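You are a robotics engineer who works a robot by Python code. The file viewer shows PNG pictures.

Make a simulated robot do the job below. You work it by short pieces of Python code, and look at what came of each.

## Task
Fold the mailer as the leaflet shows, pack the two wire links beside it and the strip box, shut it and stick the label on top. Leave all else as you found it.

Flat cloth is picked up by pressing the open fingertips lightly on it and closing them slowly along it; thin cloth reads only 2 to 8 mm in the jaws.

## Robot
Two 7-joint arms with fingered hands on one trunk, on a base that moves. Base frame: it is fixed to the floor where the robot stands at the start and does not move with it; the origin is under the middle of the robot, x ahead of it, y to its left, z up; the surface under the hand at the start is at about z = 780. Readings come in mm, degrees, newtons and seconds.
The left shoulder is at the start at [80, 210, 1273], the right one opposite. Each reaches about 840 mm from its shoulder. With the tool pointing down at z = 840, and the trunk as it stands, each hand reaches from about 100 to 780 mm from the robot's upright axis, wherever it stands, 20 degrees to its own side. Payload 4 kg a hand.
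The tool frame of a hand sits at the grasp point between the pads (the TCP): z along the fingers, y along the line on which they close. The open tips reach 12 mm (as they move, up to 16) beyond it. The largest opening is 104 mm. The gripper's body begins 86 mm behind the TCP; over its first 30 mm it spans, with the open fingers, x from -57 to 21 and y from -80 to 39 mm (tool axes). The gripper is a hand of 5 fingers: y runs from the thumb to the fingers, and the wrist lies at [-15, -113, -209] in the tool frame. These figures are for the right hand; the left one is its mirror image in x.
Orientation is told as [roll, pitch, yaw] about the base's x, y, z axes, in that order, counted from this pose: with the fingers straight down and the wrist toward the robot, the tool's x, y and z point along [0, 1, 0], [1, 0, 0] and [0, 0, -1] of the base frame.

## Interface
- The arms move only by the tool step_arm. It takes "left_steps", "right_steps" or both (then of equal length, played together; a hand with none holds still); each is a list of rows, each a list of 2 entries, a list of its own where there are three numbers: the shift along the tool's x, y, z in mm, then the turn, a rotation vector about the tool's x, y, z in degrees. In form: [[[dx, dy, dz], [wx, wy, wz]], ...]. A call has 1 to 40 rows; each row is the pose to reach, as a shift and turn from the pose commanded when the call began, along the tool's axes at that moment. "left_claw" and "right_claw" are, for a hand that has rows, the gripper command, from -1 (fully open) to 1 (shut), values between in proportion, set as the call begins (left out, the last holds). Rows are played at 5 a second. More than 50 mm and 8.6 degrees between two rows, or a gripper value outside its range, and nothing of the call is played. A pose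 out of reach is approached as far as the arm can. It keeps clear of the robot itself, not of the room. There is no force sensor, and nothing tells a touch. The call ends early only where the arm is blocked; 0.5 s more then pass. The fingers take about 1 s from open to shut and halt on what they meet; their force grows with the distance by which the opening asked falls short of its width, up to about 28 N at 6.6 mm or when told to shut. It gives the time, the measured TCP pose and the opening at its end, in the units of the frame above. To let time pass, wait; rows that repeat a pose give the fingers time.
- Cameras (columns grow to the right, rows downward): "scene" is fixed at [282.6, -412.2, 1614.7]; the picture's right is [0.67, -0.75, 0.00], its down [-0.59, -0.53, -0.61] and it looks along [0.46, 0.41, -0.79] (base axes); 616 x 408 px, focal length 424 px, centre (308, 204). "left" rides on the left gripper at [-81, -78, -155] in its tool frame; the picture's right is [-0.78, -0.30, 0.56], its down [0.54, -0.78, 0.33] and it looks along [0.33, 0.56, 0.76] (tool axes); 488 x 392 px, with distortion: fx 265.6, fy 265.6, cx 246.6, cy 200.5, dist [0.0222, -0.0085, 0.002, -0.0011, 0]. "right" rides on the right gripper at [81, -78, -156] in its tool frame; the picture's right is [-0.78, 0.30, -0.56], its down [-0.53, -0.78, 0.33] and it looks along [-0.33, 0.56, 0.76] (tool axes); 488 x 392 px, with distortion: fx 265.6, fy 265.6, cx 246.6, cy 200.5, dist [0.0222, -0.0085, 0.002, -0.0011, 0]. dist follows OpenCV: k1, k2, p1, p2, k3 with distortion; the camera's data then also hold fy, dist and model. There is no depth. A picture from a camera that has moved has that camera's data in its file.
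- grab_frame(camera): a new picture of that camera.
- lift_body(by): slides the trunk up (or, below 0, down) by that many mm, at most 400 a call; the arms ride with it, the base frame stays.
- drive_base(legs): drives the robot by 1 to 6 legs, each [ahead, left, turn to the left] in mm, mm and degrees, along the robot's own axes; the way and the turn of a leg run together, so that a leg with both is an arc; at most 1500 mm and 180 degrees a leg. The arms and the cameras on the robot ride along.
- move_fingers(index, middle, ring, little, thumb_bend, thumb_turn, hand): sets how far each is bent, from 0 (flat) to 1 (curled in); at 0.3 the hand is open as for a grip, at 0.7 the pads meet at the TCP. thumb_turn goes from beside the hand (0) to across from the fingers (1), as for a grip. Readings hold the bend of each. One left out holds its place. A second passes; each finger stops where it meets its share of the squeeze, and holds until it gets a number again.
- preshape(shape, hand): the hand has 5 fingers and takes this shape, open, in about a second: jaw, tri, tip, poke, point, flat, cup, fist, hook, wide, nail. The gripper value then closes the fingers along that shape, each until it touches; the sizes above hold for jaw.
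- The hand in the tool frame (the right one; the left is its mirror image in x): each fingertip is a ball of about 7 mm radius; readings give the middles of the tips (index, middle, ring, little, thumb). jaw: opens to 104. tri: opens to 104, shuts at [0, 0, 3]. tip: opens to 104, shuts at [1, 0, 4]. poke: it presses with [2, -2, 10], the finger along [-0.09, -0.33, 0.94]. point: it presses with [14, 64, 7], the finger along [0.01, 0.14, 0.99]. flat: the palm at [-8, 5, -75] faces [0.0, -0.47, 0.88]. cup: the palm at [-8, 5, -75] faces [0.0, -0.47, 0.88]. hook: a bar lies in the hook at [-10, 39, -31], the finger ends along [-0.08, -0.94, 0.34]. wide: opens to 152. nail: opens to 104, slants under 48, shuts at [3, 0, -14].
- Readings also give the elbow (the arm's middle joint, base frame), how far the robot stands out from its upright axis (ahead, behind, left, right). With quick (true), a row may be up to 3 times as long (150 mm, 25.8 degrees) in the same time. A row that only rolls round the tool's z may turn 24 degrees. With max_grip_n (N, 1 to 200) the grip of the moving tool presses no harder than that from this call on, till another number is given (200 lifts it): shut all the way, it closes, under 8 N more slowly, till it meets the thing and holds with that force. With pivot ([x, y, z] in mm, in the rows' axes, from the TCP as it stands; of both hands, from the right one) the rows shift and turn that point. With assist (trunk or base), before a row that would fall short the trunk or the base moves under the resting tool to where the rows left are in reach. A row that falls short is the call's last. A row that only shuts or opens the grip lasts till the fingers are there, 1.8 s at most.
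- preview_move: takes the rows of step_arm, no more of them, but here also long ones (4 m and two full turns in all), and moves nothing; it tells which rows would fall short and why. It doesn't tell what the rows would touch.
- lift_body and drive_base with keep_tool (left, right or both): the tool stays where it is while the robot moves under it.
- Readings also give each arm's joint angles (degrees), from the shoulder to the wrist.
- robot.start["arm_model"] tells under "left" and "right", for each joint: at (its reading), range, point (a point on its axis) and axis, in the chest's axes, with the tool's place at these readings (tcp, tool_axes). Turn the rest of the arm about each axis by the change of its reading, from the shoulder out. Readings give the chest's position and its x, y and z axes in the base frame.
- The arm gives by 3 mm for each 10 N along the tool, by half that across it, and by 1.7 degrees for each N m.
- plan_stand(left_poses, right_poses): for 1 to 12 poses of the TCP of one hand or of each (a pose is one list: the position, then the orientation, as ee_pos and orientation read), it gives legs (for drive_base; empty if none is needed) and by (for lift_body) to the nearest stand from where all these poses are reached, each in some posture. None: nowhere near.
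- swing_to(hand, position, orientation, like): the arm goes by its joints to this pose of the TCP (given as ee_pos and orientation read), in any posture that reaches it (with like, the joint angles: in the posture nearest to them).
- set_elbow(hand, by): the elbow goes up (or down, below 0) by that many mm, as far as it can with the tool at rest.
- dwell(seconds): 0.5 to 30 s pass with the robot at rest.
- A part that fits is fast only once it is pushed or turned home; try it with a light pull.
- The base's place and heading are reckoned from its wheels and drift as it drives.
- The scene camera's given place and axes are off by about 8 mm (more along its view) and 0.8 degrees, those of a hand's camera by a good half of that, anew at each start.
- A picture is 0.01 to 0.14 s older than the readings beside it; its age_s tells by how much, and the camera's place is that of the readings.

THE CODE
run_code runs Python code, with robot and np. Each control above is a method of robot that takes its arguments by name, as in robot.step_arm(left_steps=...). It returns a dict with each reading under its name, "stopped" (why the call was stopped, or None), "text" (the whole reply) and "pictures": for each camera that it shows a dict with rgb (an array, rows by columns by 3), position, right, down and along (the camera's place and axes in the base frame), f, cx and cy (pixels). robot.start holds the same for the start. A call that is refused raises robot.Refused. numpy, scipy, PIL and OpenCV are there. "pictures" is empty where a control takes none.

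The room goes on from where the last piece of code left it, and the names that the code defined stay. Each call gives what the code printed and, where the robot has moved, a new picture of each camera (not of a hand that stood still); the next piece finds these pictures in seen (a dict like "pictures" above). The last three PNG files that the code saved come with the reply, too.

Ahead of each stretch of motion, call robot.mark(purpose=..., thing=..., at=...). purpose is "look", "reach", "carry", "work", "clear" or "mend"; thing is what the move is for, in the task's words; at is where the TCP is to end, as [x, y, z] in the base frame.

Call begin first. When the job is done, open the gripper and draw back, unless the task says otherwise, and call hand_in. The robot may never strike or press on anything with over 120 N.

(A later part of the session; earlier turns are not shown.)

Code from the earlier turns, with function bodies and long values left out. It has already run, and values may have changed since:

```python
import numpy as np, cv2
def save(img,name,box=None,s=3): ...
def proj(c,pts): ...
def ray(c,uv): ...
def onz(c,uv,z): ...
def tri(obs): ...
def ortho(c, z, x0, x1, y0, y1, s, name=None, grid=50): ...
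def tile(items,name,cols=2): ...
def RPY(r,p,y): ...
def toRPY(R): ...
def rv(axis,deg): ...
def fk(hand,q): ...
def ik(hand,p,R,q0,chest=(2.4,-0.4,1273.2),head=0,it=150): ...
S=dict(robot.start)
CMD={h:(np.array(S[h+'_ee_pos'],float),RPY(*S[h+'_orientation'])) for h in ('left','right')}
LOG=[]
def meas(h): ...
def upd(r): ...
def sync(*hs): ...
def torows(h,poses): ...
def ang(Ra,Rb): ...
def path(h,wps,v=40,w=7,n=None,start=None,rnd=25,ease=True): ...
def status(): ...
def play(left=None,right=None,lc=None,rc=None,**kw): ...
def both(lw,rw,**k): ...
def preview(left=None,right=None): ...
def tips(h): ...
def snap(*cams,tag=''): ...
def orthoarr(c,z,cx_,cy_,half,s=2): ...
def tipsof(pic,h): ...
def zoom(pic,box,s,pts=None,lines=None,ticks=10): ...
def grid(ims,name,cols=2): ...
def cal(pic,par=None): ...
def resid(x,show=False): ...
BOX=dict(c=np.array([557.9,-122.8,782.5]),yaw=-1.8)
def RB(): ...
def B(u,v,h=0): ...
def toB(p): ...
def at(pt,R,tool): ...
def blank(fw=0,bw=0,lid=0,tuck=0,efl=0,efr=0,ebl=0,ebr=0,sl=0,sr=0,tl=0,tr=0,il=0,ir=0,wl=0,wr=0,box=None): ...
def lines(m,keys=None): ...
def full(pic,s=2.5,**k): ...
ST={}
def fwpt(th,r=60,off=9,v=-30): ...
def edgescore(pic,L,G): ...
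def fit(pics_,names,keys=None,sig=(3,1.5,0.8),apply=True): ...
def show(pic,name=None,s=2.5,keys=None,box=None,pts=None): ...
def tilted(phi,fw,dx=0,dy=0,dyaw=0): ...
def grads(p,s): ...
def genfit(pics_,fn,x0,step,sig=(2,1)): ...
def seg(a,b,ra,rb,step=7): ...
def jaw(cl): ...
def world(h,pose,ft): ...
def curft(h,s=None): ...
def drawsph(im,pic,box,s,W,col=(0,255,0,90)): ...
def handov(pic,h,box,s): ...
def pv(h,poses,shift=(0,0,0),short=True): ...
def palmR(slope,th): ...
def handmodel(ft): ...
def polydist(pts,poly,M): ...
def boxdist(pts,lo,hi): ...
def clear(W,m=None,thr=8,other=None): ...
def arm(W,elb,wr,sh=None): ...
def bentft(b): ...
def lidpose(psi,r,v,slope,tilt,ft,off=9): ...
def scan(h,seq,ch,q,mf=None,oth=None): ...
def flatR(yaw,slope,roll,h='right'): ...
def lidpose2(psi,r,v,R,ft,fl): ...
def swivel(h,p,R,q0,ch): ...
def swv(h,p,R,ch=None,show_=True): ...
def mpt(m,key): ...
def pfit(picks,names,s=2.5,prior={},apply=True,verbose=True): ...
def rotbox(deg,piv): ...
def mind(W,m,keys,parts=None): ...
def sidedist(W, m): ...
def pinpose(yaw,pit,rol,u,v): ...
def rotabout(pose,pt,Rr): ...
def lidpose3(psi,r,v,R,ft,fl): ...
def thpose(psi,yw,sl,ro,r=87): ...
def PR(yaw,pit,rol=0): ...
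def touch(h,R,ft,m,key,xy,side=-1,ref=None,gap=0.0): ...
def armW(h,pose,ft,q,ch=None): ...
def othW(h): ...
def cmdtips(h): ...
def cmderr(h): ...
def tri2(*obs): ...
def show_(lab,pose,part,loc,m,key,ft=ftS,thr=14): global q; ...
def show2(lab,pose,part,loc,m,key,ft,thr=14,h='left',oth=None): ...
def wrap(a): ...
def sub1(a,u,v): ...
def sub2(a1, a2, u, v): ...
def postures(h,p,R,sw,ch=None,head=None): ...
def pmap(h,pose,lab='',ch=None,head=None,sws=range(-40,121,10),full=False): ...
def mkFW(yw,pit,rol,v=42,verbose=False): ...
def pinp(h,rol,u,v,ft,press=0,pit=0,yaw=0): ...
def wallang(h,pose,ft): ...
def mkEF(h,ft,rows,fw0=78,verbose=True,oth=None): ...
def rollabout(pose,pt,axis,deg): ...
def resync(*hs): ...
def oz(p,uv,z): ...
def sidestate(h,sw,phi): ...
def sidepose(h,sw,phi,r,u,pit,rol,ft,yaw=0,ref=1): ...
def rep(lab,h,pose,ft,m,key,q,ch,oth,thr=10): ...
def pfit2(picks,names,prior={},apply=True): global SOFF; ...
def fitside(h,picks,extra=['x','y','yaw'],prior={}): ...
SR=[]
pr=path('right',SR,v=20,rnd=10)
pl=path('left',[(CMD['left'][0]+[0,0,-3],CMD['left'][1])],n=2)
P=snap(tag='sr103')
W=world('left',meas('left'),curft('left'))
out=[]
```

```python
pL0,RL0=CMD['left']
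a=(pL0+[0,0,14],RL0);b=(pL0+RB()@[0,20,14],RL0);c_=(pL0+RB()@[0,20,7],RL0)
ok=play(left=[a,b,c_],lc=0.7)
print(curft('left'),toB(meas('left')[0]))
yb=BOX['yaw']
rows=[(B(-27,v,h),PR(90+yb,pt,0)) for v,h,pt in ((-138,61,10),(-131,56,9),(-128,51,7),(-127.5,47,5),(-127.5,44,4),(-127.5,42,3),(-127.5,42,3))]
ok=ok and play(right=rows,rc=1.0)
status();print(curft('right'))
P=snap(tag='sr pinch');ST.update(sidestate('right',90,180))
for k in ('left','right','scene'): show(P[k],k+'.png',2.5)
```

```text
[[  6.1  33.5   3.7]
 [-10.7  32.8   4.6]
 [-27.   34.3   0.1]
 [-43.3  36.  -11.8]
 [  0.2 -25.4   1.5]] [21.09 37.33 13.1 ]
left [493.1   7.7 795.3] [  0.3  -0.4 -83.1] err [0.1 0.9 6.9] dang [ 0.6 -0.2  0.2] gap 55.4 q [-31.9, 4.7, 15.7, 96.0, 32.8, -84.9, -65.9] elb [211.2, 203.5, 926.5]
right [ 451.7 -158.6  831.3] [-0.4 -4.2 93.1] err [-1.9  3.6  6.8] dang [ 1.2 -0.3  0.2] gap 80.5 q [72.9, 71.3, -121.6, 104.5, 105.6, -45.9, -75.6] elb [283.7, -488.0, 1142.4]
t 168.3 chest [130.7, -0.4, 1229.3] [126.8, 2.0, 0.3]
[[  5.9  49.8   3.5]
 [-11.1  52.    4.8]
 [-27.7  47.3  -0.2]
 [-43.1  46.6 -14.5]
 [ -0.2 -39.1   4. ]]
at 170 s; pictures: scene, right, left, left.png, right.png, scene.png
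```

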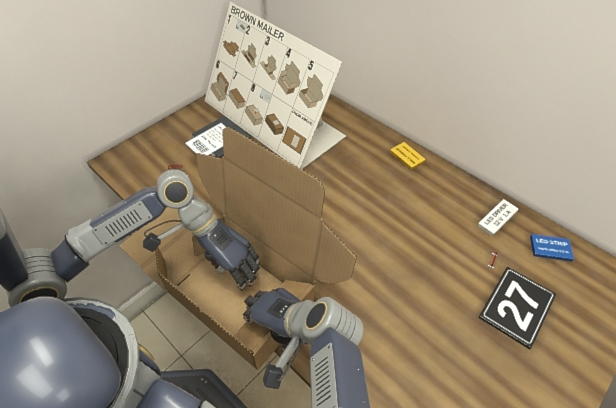

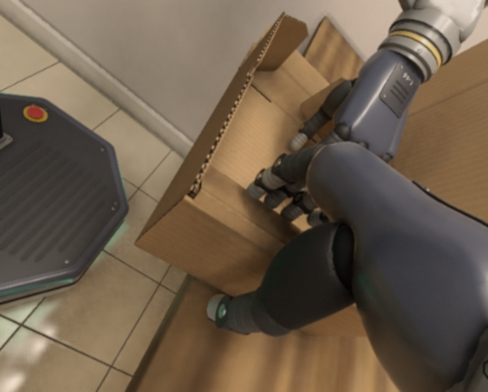

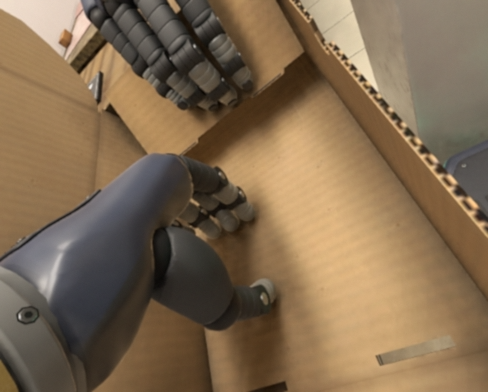

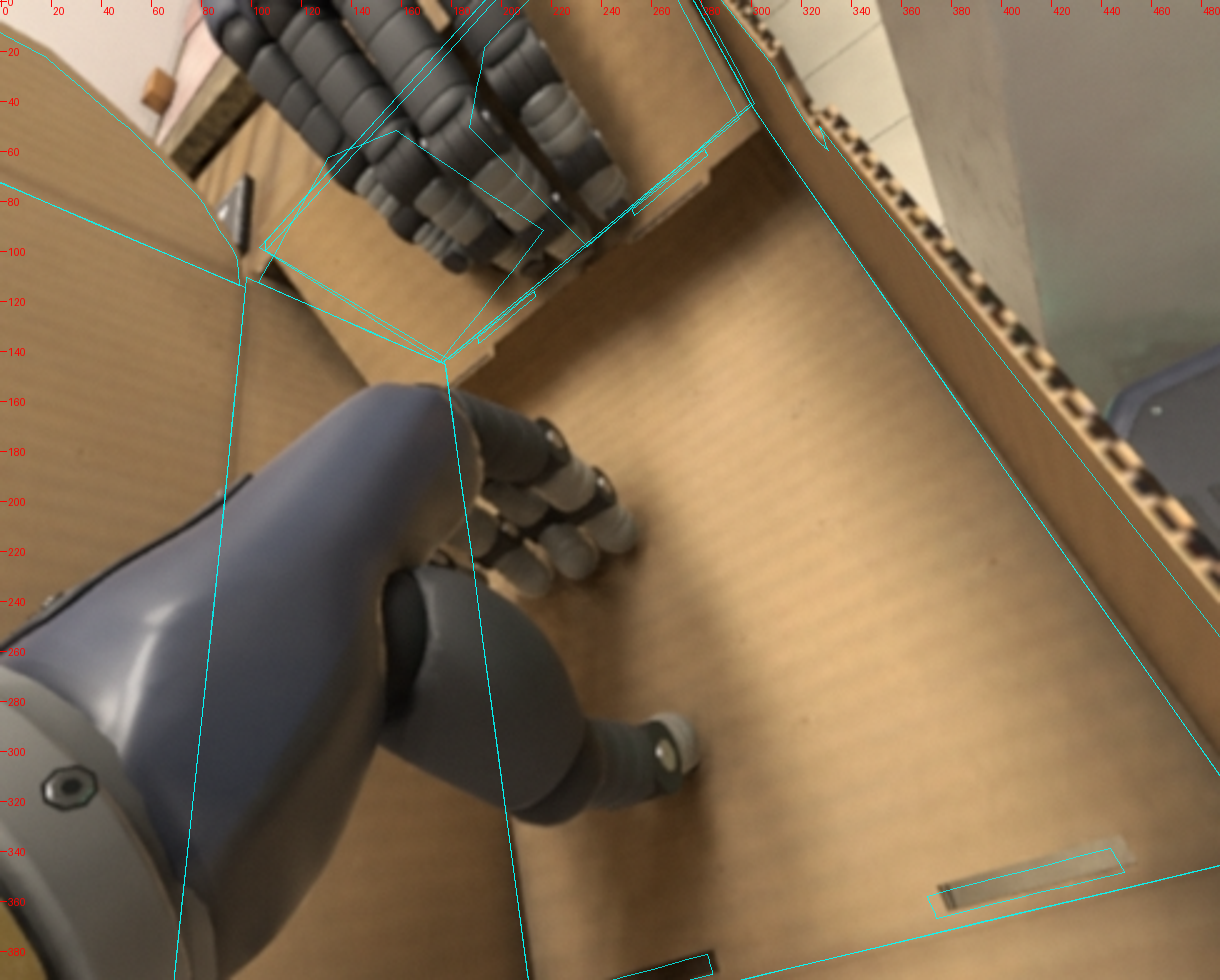

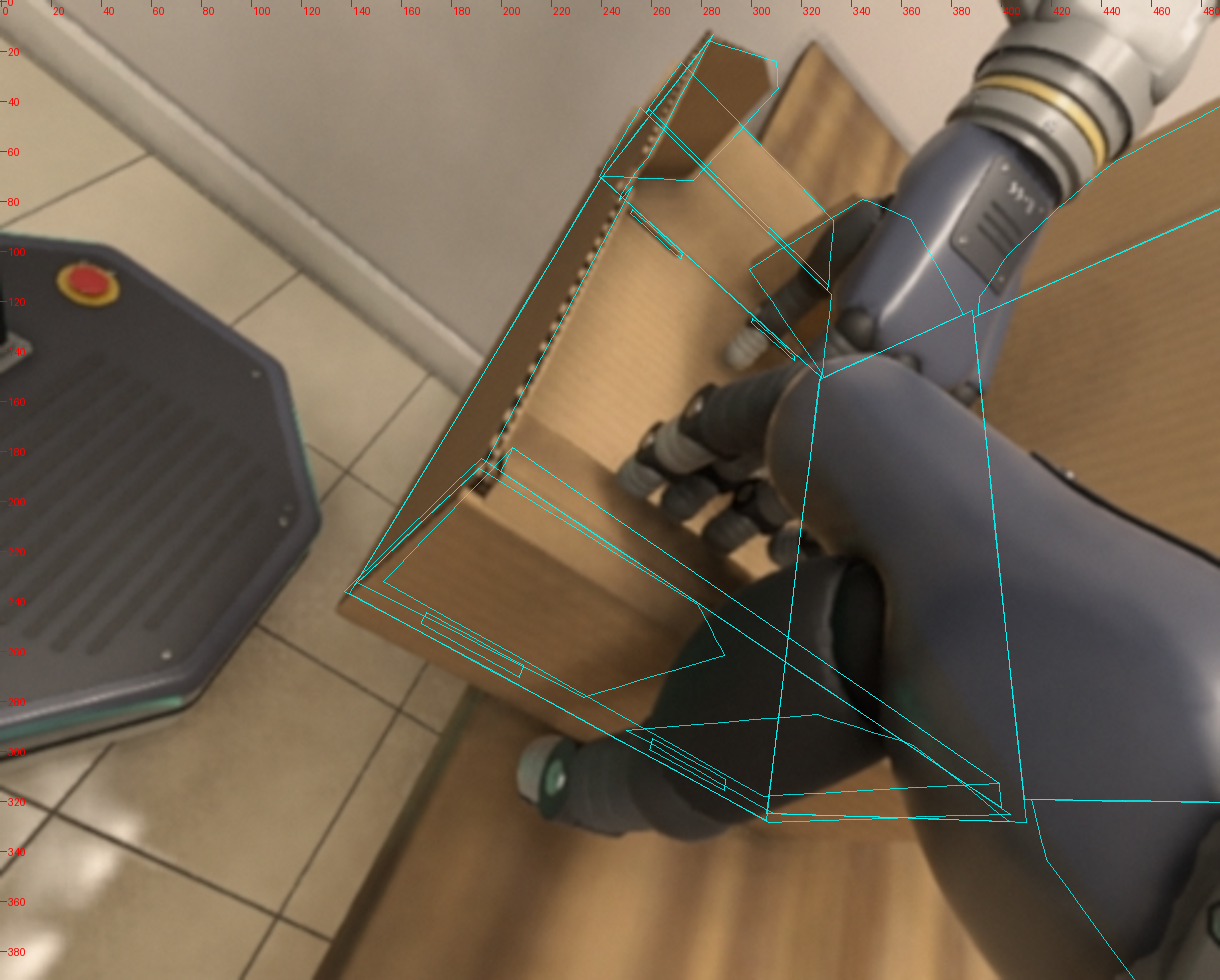

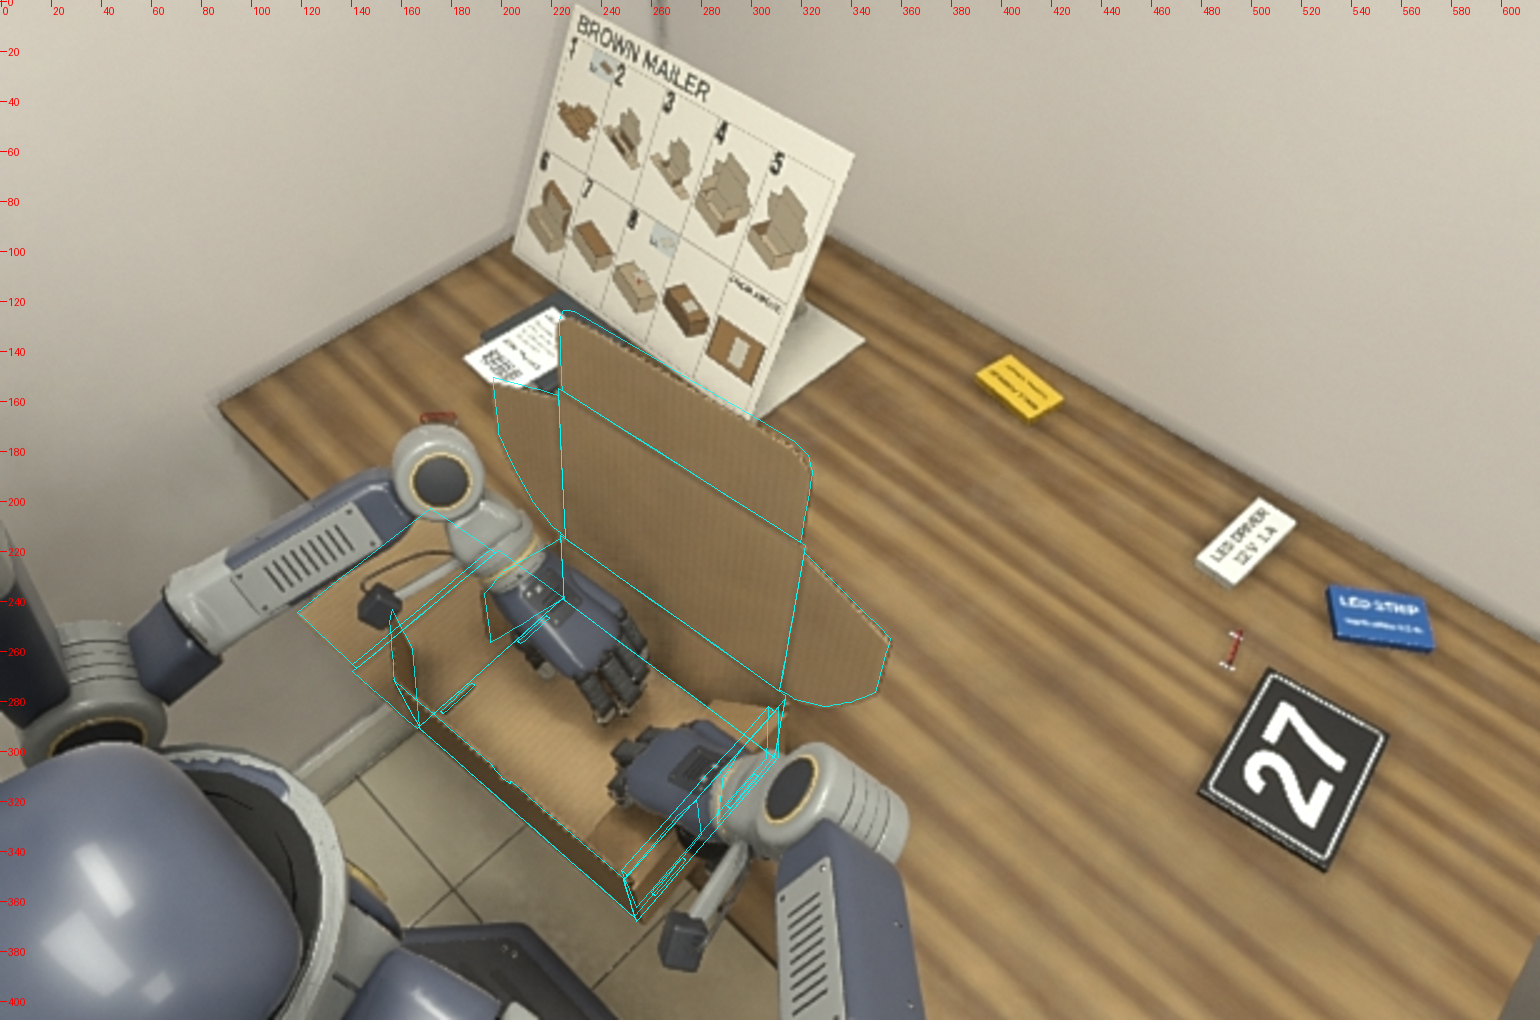

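```python
r=robot.grab_frame(camera='right');print(list(r.keys()));print(r['text'][:1500])
P=snap(tag='sr pinch2')
full(P['right']).save('right.png');full(P['left']).save('left.png')
```

```text
['stopped', 'text', 'taken', 'pictures']
taken
at 174 s; pictures: right.png, left.png
```

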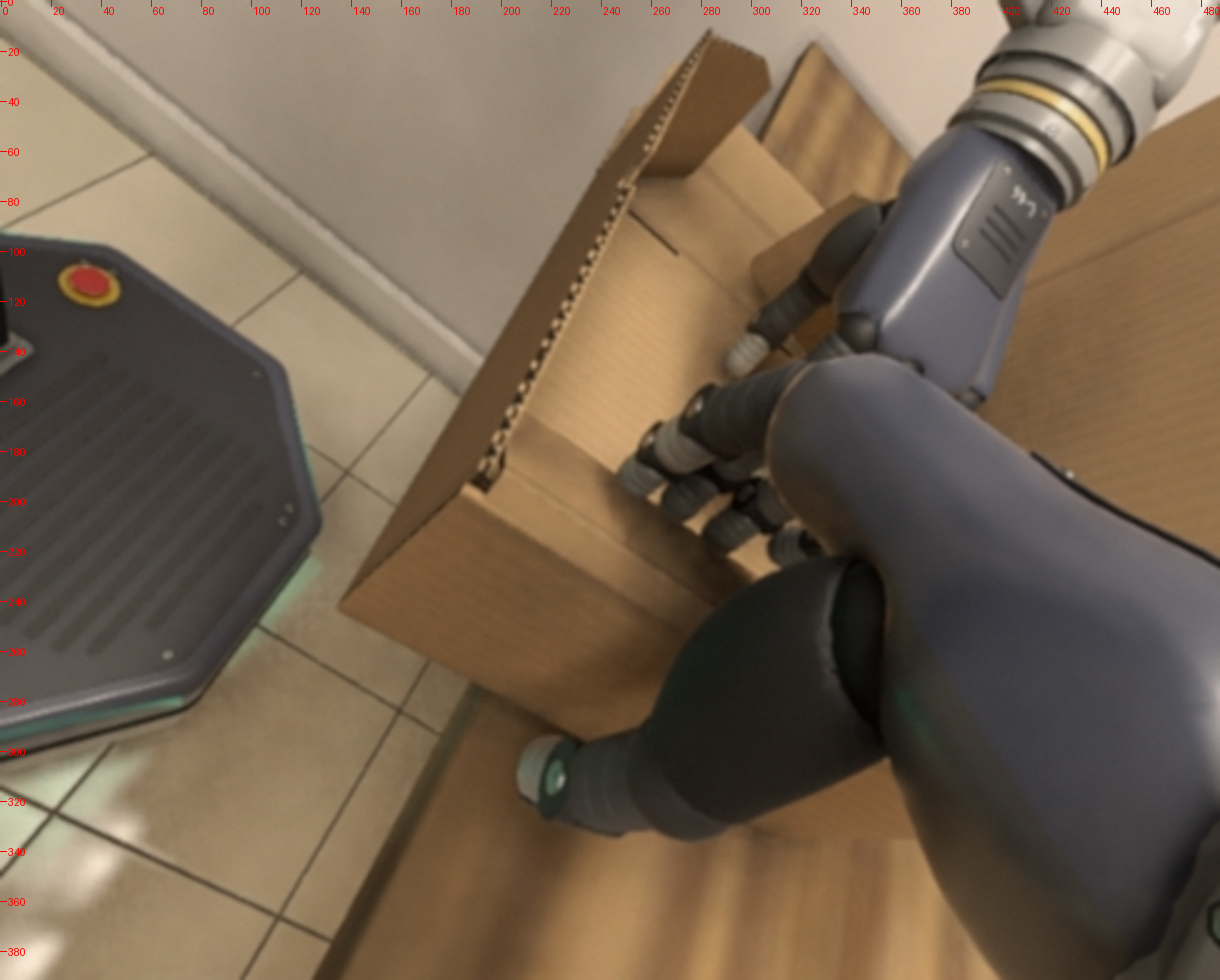

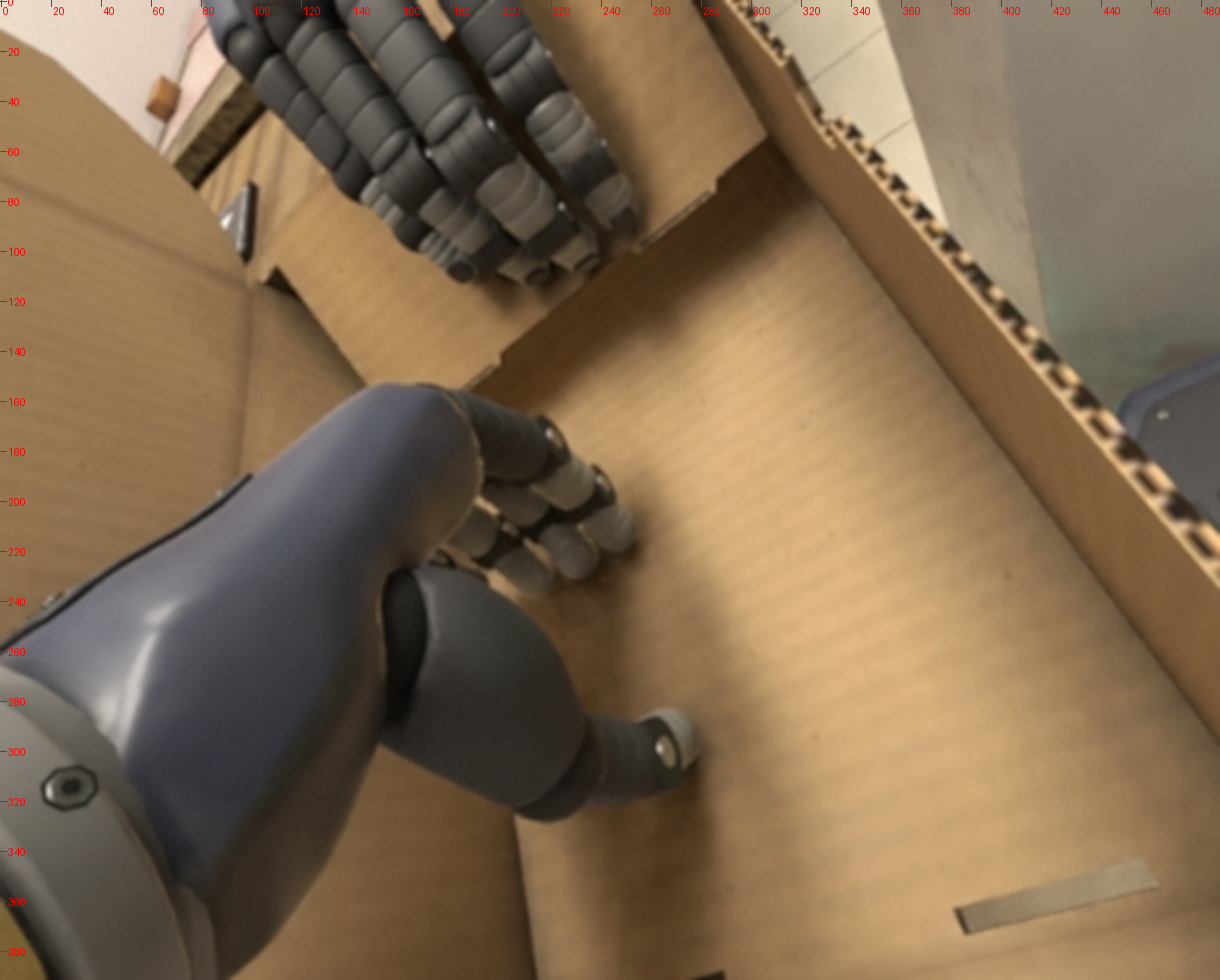

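```python
upd(robot.move_fingers(index=0.7,middle=0.7,ring=0.7,little=0.7,thumb_bend=0.7,hand='right'))
status();print(curft('right'),S['right_bend'])
P=snap(tag='sr pinch3')
for k in ('left','right'): show(P[k],k+'.png',2.5)
```

```text
left [494.7   4.8 795.4] [  0.5  -0.5 -83.3] err [ 1.7 -2.   7. ] dang [ 0.6 -0.4  0. ] gap 52.2 q [-32.0, 4.9, 15.5, 95.9, 32.9, -84.7, -65.9] elb [209.8, 202.6, 929.9]
right [ 451.4 -158.7  830.9] [-1.  -3.4 94.5] err [-2.2  3.5  6.4] dang [ 0.5 -1.   1.6] gap 51.5 q [72.0, 71.8, -121.7, 104.9, 104.8, -45.9, -75.4] elb [286.9, -490.5, 1143.5]
t 177.2 chest [130.8, -1.3, 1228.3] [126.8, 1.9, 0.3]
[[  6.   45.5   3.7]
 [-11.3  45.5   3.9]
 [-28.2  40.8   0.3]
 [-47.5  28.6 -10.1]
 [  3.1 -19.7   6. ]] [0.4, 0.4, 0.44, 0.52, 0.68, 0.99]
at 179 s; pictures: scene, right, left, left.png, right.png
```

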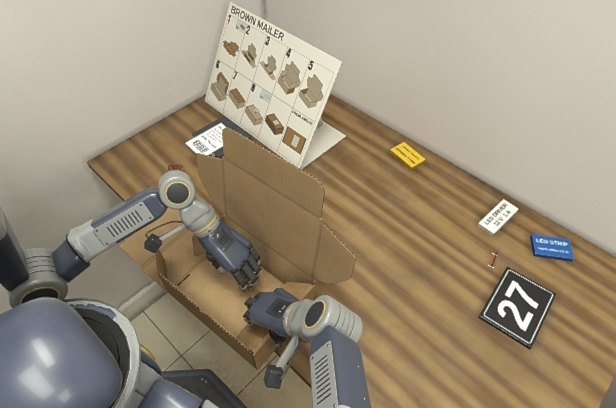

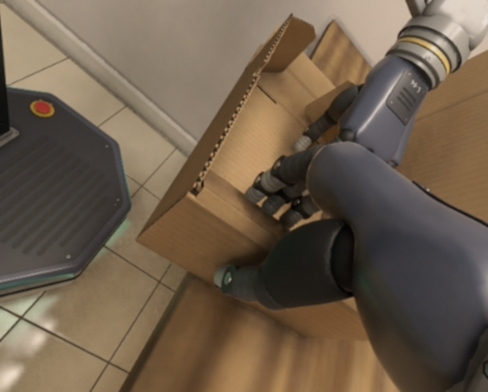

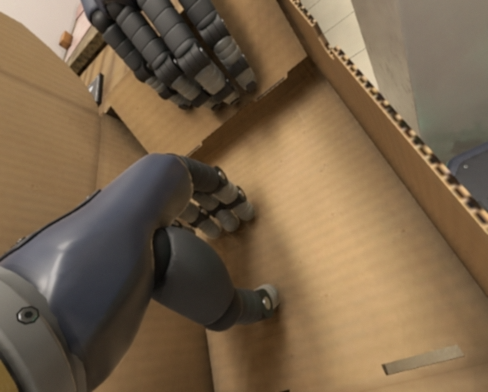

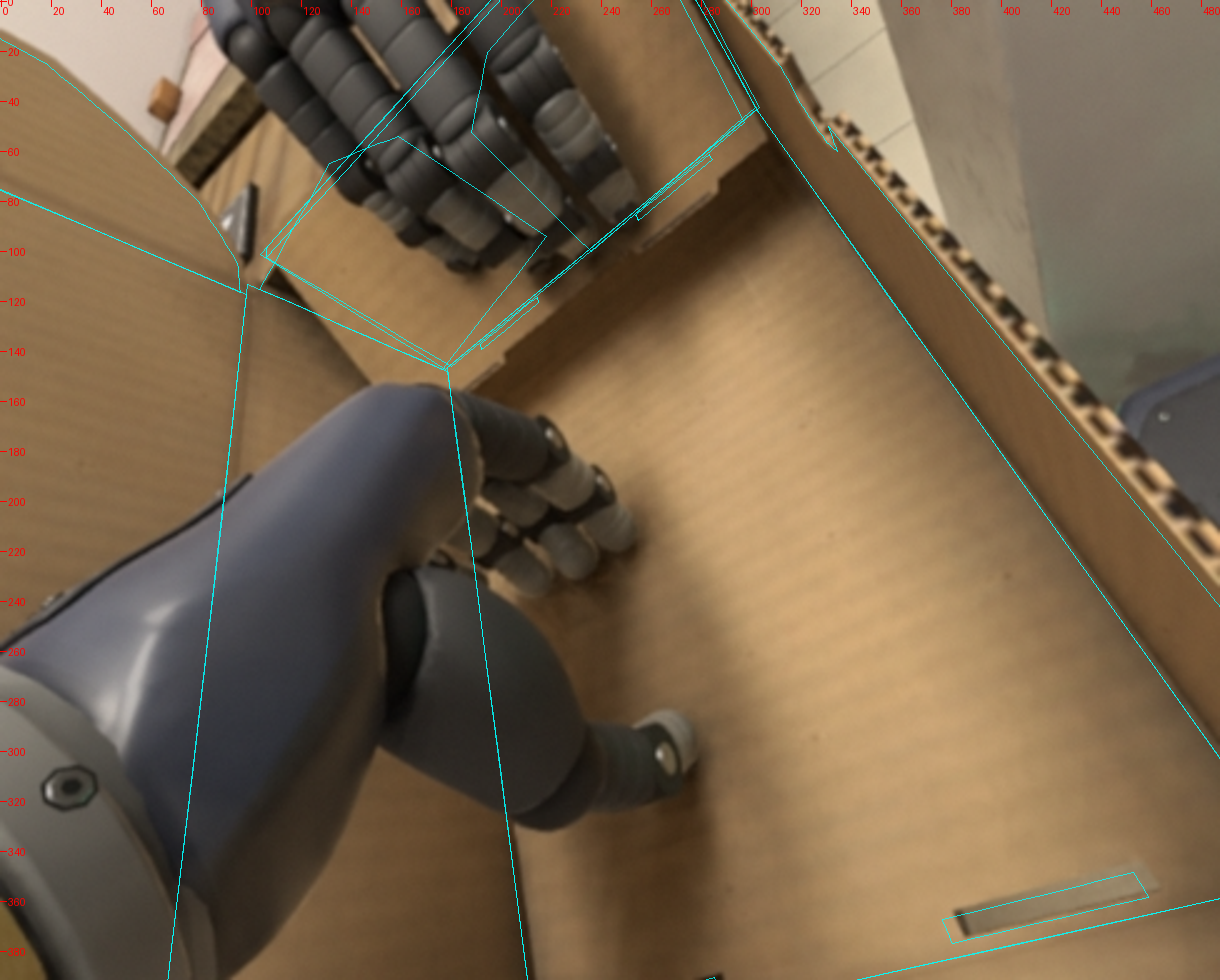

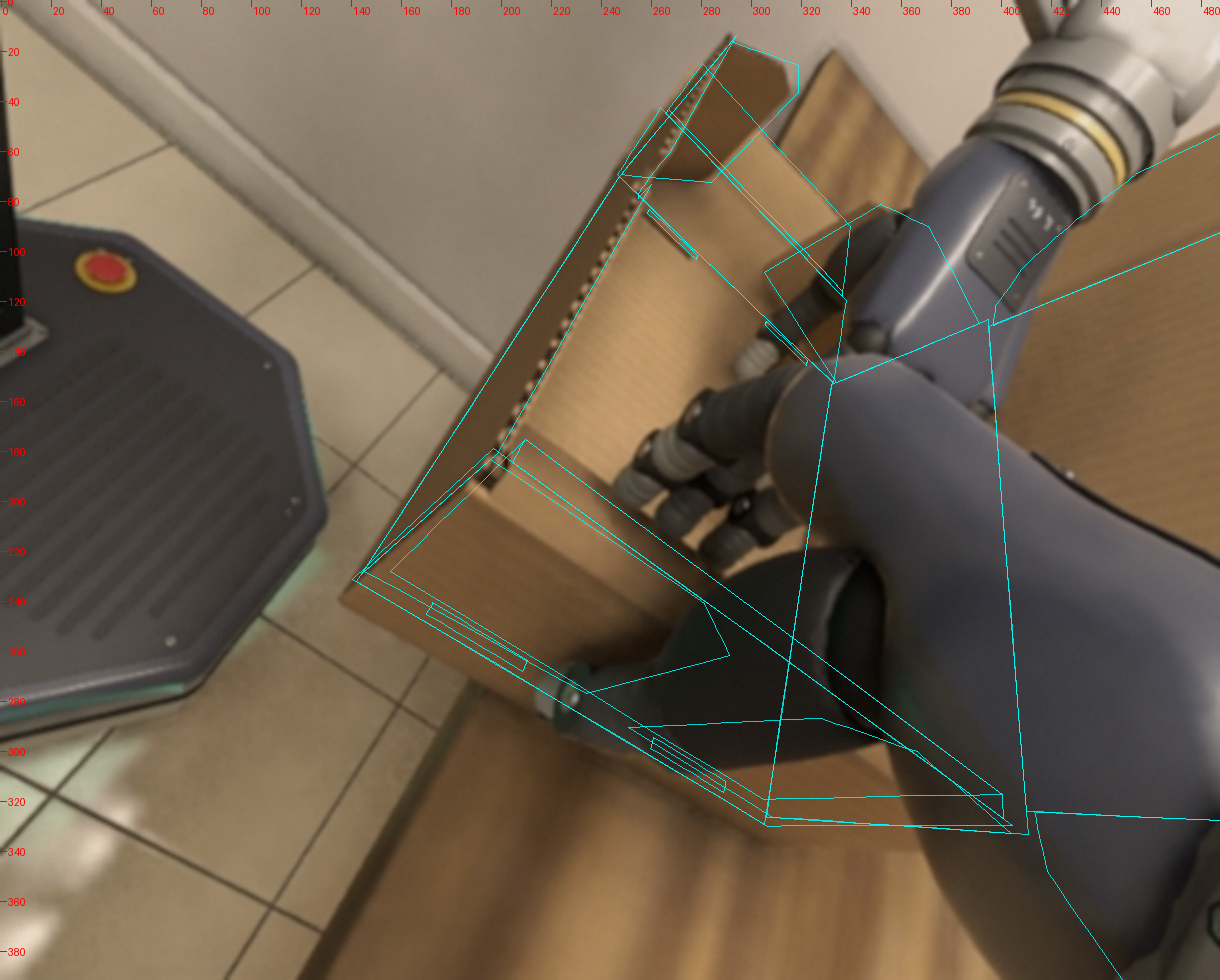

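```python
p0,R0_=CMD['right']
pr=path('right',[(p0+RB()@[3,-2,-22],PR(90+BOX['yaw'],1,0))],n=5)
ok=play(right=pr+[pr[-1]])
status();print(curft('right'),S['right_bend'],toB(meas('right')[0]))
P=snap(tag='sr pinch4')
for k in ('left','right'): show(P[k],k+'.png',2.5)
```

```text
left [491.1   5.3 793.4] [  0.8  -0.8 -83.5] err [-1.9 -1.5  5. ] dang [ 0.3 -0.8 -0.2] gap 52.1 q [-31.9, 4.9, 15.6, 95.9, 33.0, -84.8, -66.1] elb [211.5, 202.9, 924.6]
right [ 452.6 -157.3  826.4] [-2.7 -3.5 94.7] err [-4.1  6.8 23.9] dang [ 2.7 -2.5  1.7] gap 51.0 q [72.1, 71.7, -122.4, 104.8, 104.5, -44.3, -76.6] elb [288.5, -489.7, 1145.7]
t 182.7 chest [127.6, -1.1, 1227.5] [126.8, 1.8, 0.3]
[[  6.3  44.5   3.2]
 [-11.4  45.4   3.5]
 [-27.4  40.7   0.2]
 [-48.3  29.4  -9.9]
 [  3.1 -19.7   6. ]] [0.4, 0.41, 0.45, 0.52, 0.67, 0.99] [ -27.74 -122.54   43.9 ]
at 185 s; pictures: scene, right, left.png, right.png
```

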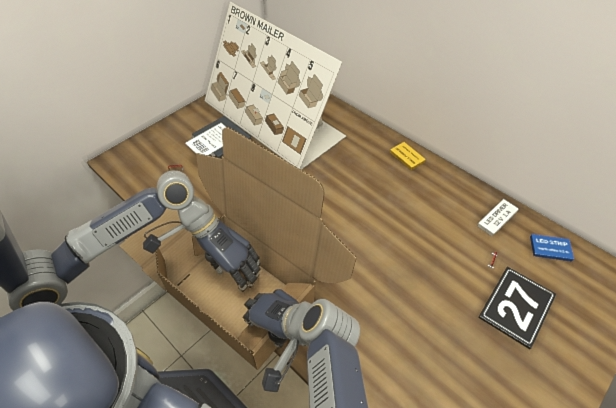

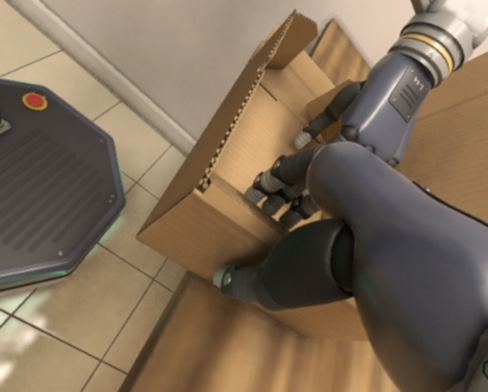

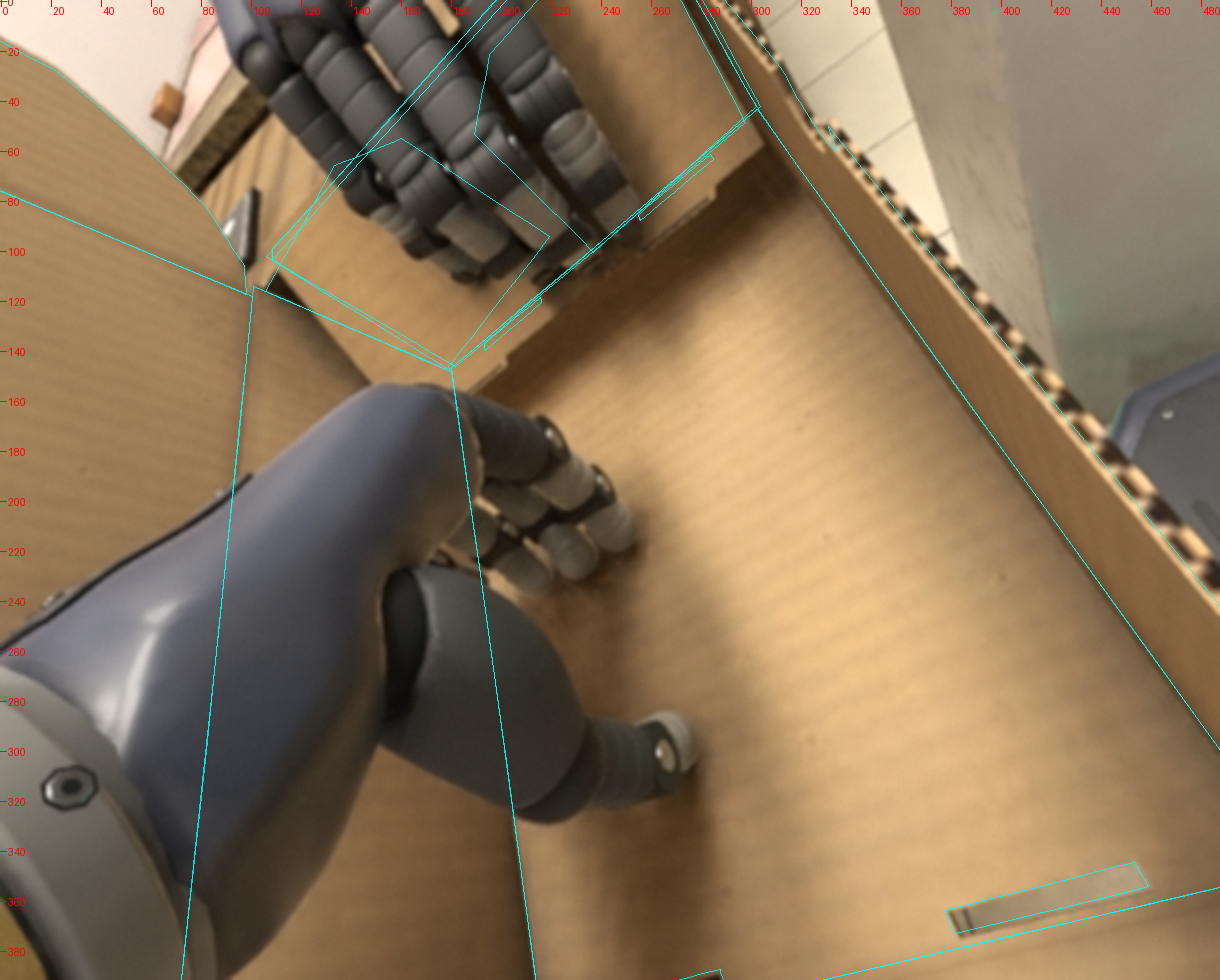

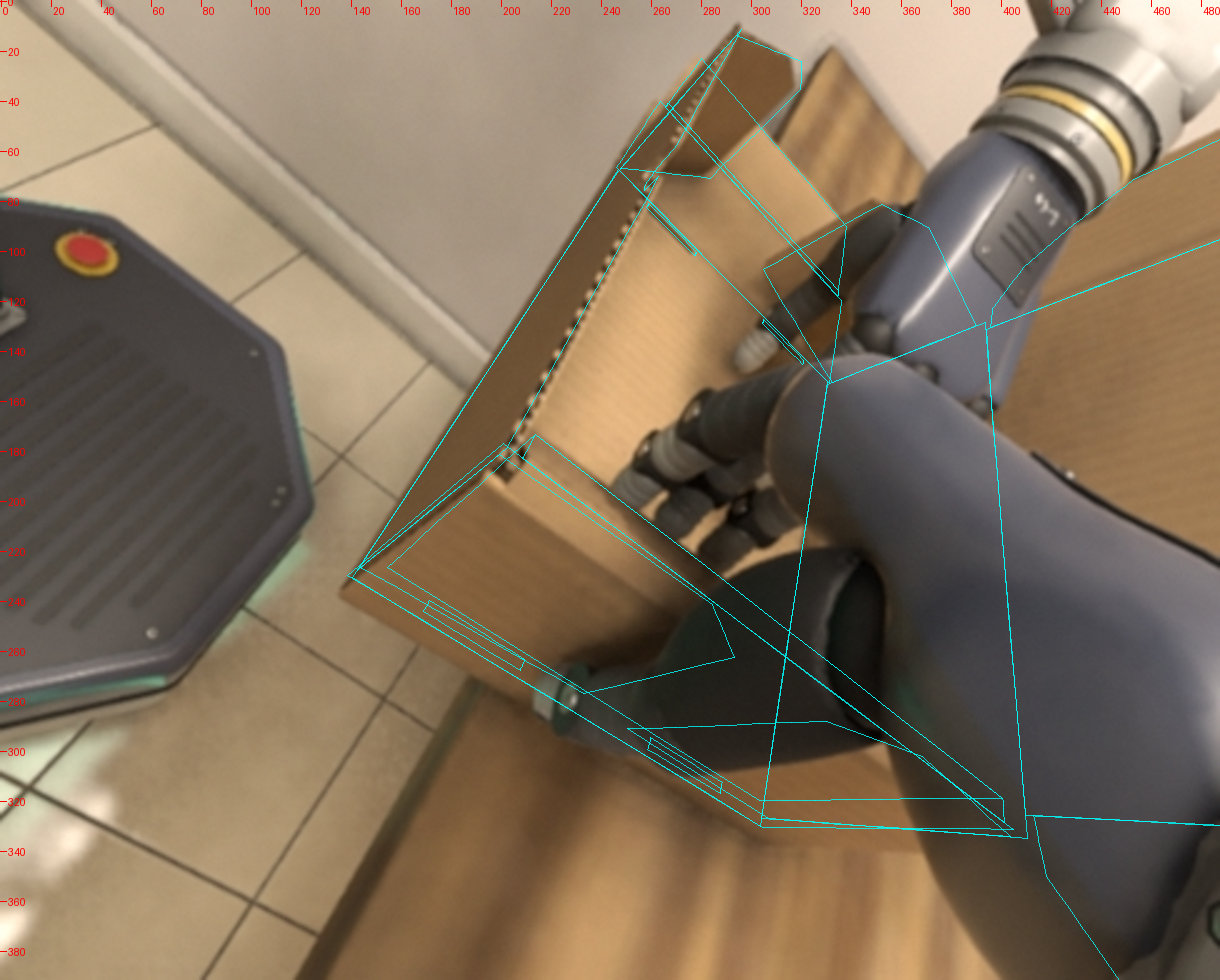

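```python
robot.mark(purpose='mend',thing='mailer right roll flap',at=np.round(p0).tolist())
ok=play(right=path('right',[(p0+[0,0,-1],R0_)],n=2))
status();print(curft('right'),S['right_bend'],toB(meas('right')[0]))
P=snap(tag='sr eased')
def bright(pic,box,s=5,g=0.5,lines_=None):
    p=dict(cal(pic));a=(pic['rgb']/255.);x=a[box[1]:box[3],box[0]:box[2]]
    lo,hi=np.percentile(x,0.5),np.percentile(x,97)
    p['rgb']=(np.clip((a-lo)/(hi-lo),0,1)**g*255).astype(np.uint8)
    return zoom(p,box,s,lines=lines_)
p103=[p for p in LOG if p['tag']=='sr103' and p['cam']=='left'][0]
bright(p103,(140,0,340,190),5.5,0.45).save('a.png')
bright(P['left'],(80,0,330,190),5,0.6).save('b.png')
bright(P['right'],(160,140,280,250),9,0.8).save('c.png')
```

```text
left [492.7   7.3 796.6] [  0.5  -0.4 -83.3] err [-0.3  0.5  8.2] dang [ 0.7 -0.4  0. ] gap 52.8 q [-31.9, 5.1, 15.6, 96.4, 32.7, -85.4, -65.6] elb [211.8, 201.7, 922.5]
right [ 452.5 -158.   829.2] [-1.2 -3.8 94.7] err [-1.1  4.2  5.7] dang [ 0.9 -1.1  1.8] gap 50.4 q [72.5, 71.8, -121.7, 105.1, 105.2, -45.9, -76.4] elb [283.7, -489.6, 1140.7]
t 186.3 chest [131.1, -1.5, 1224.7] [126.9, 2.0, 0.3]
[[  6.3  44.5   3.2]
 [-12.5  45.7   4. ]
 [-27.4  40.7   0.2]
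 [-48.8  27.6 -10.3]
 [  3.1 -19.7   6. ]] [0.41, 0.41, 0.45, 0.52, 0.67, 1.0] [ -27.88 -123.23   46.7 ]
at 186 s; pictures: scene, a.png, b.png, c.png
```

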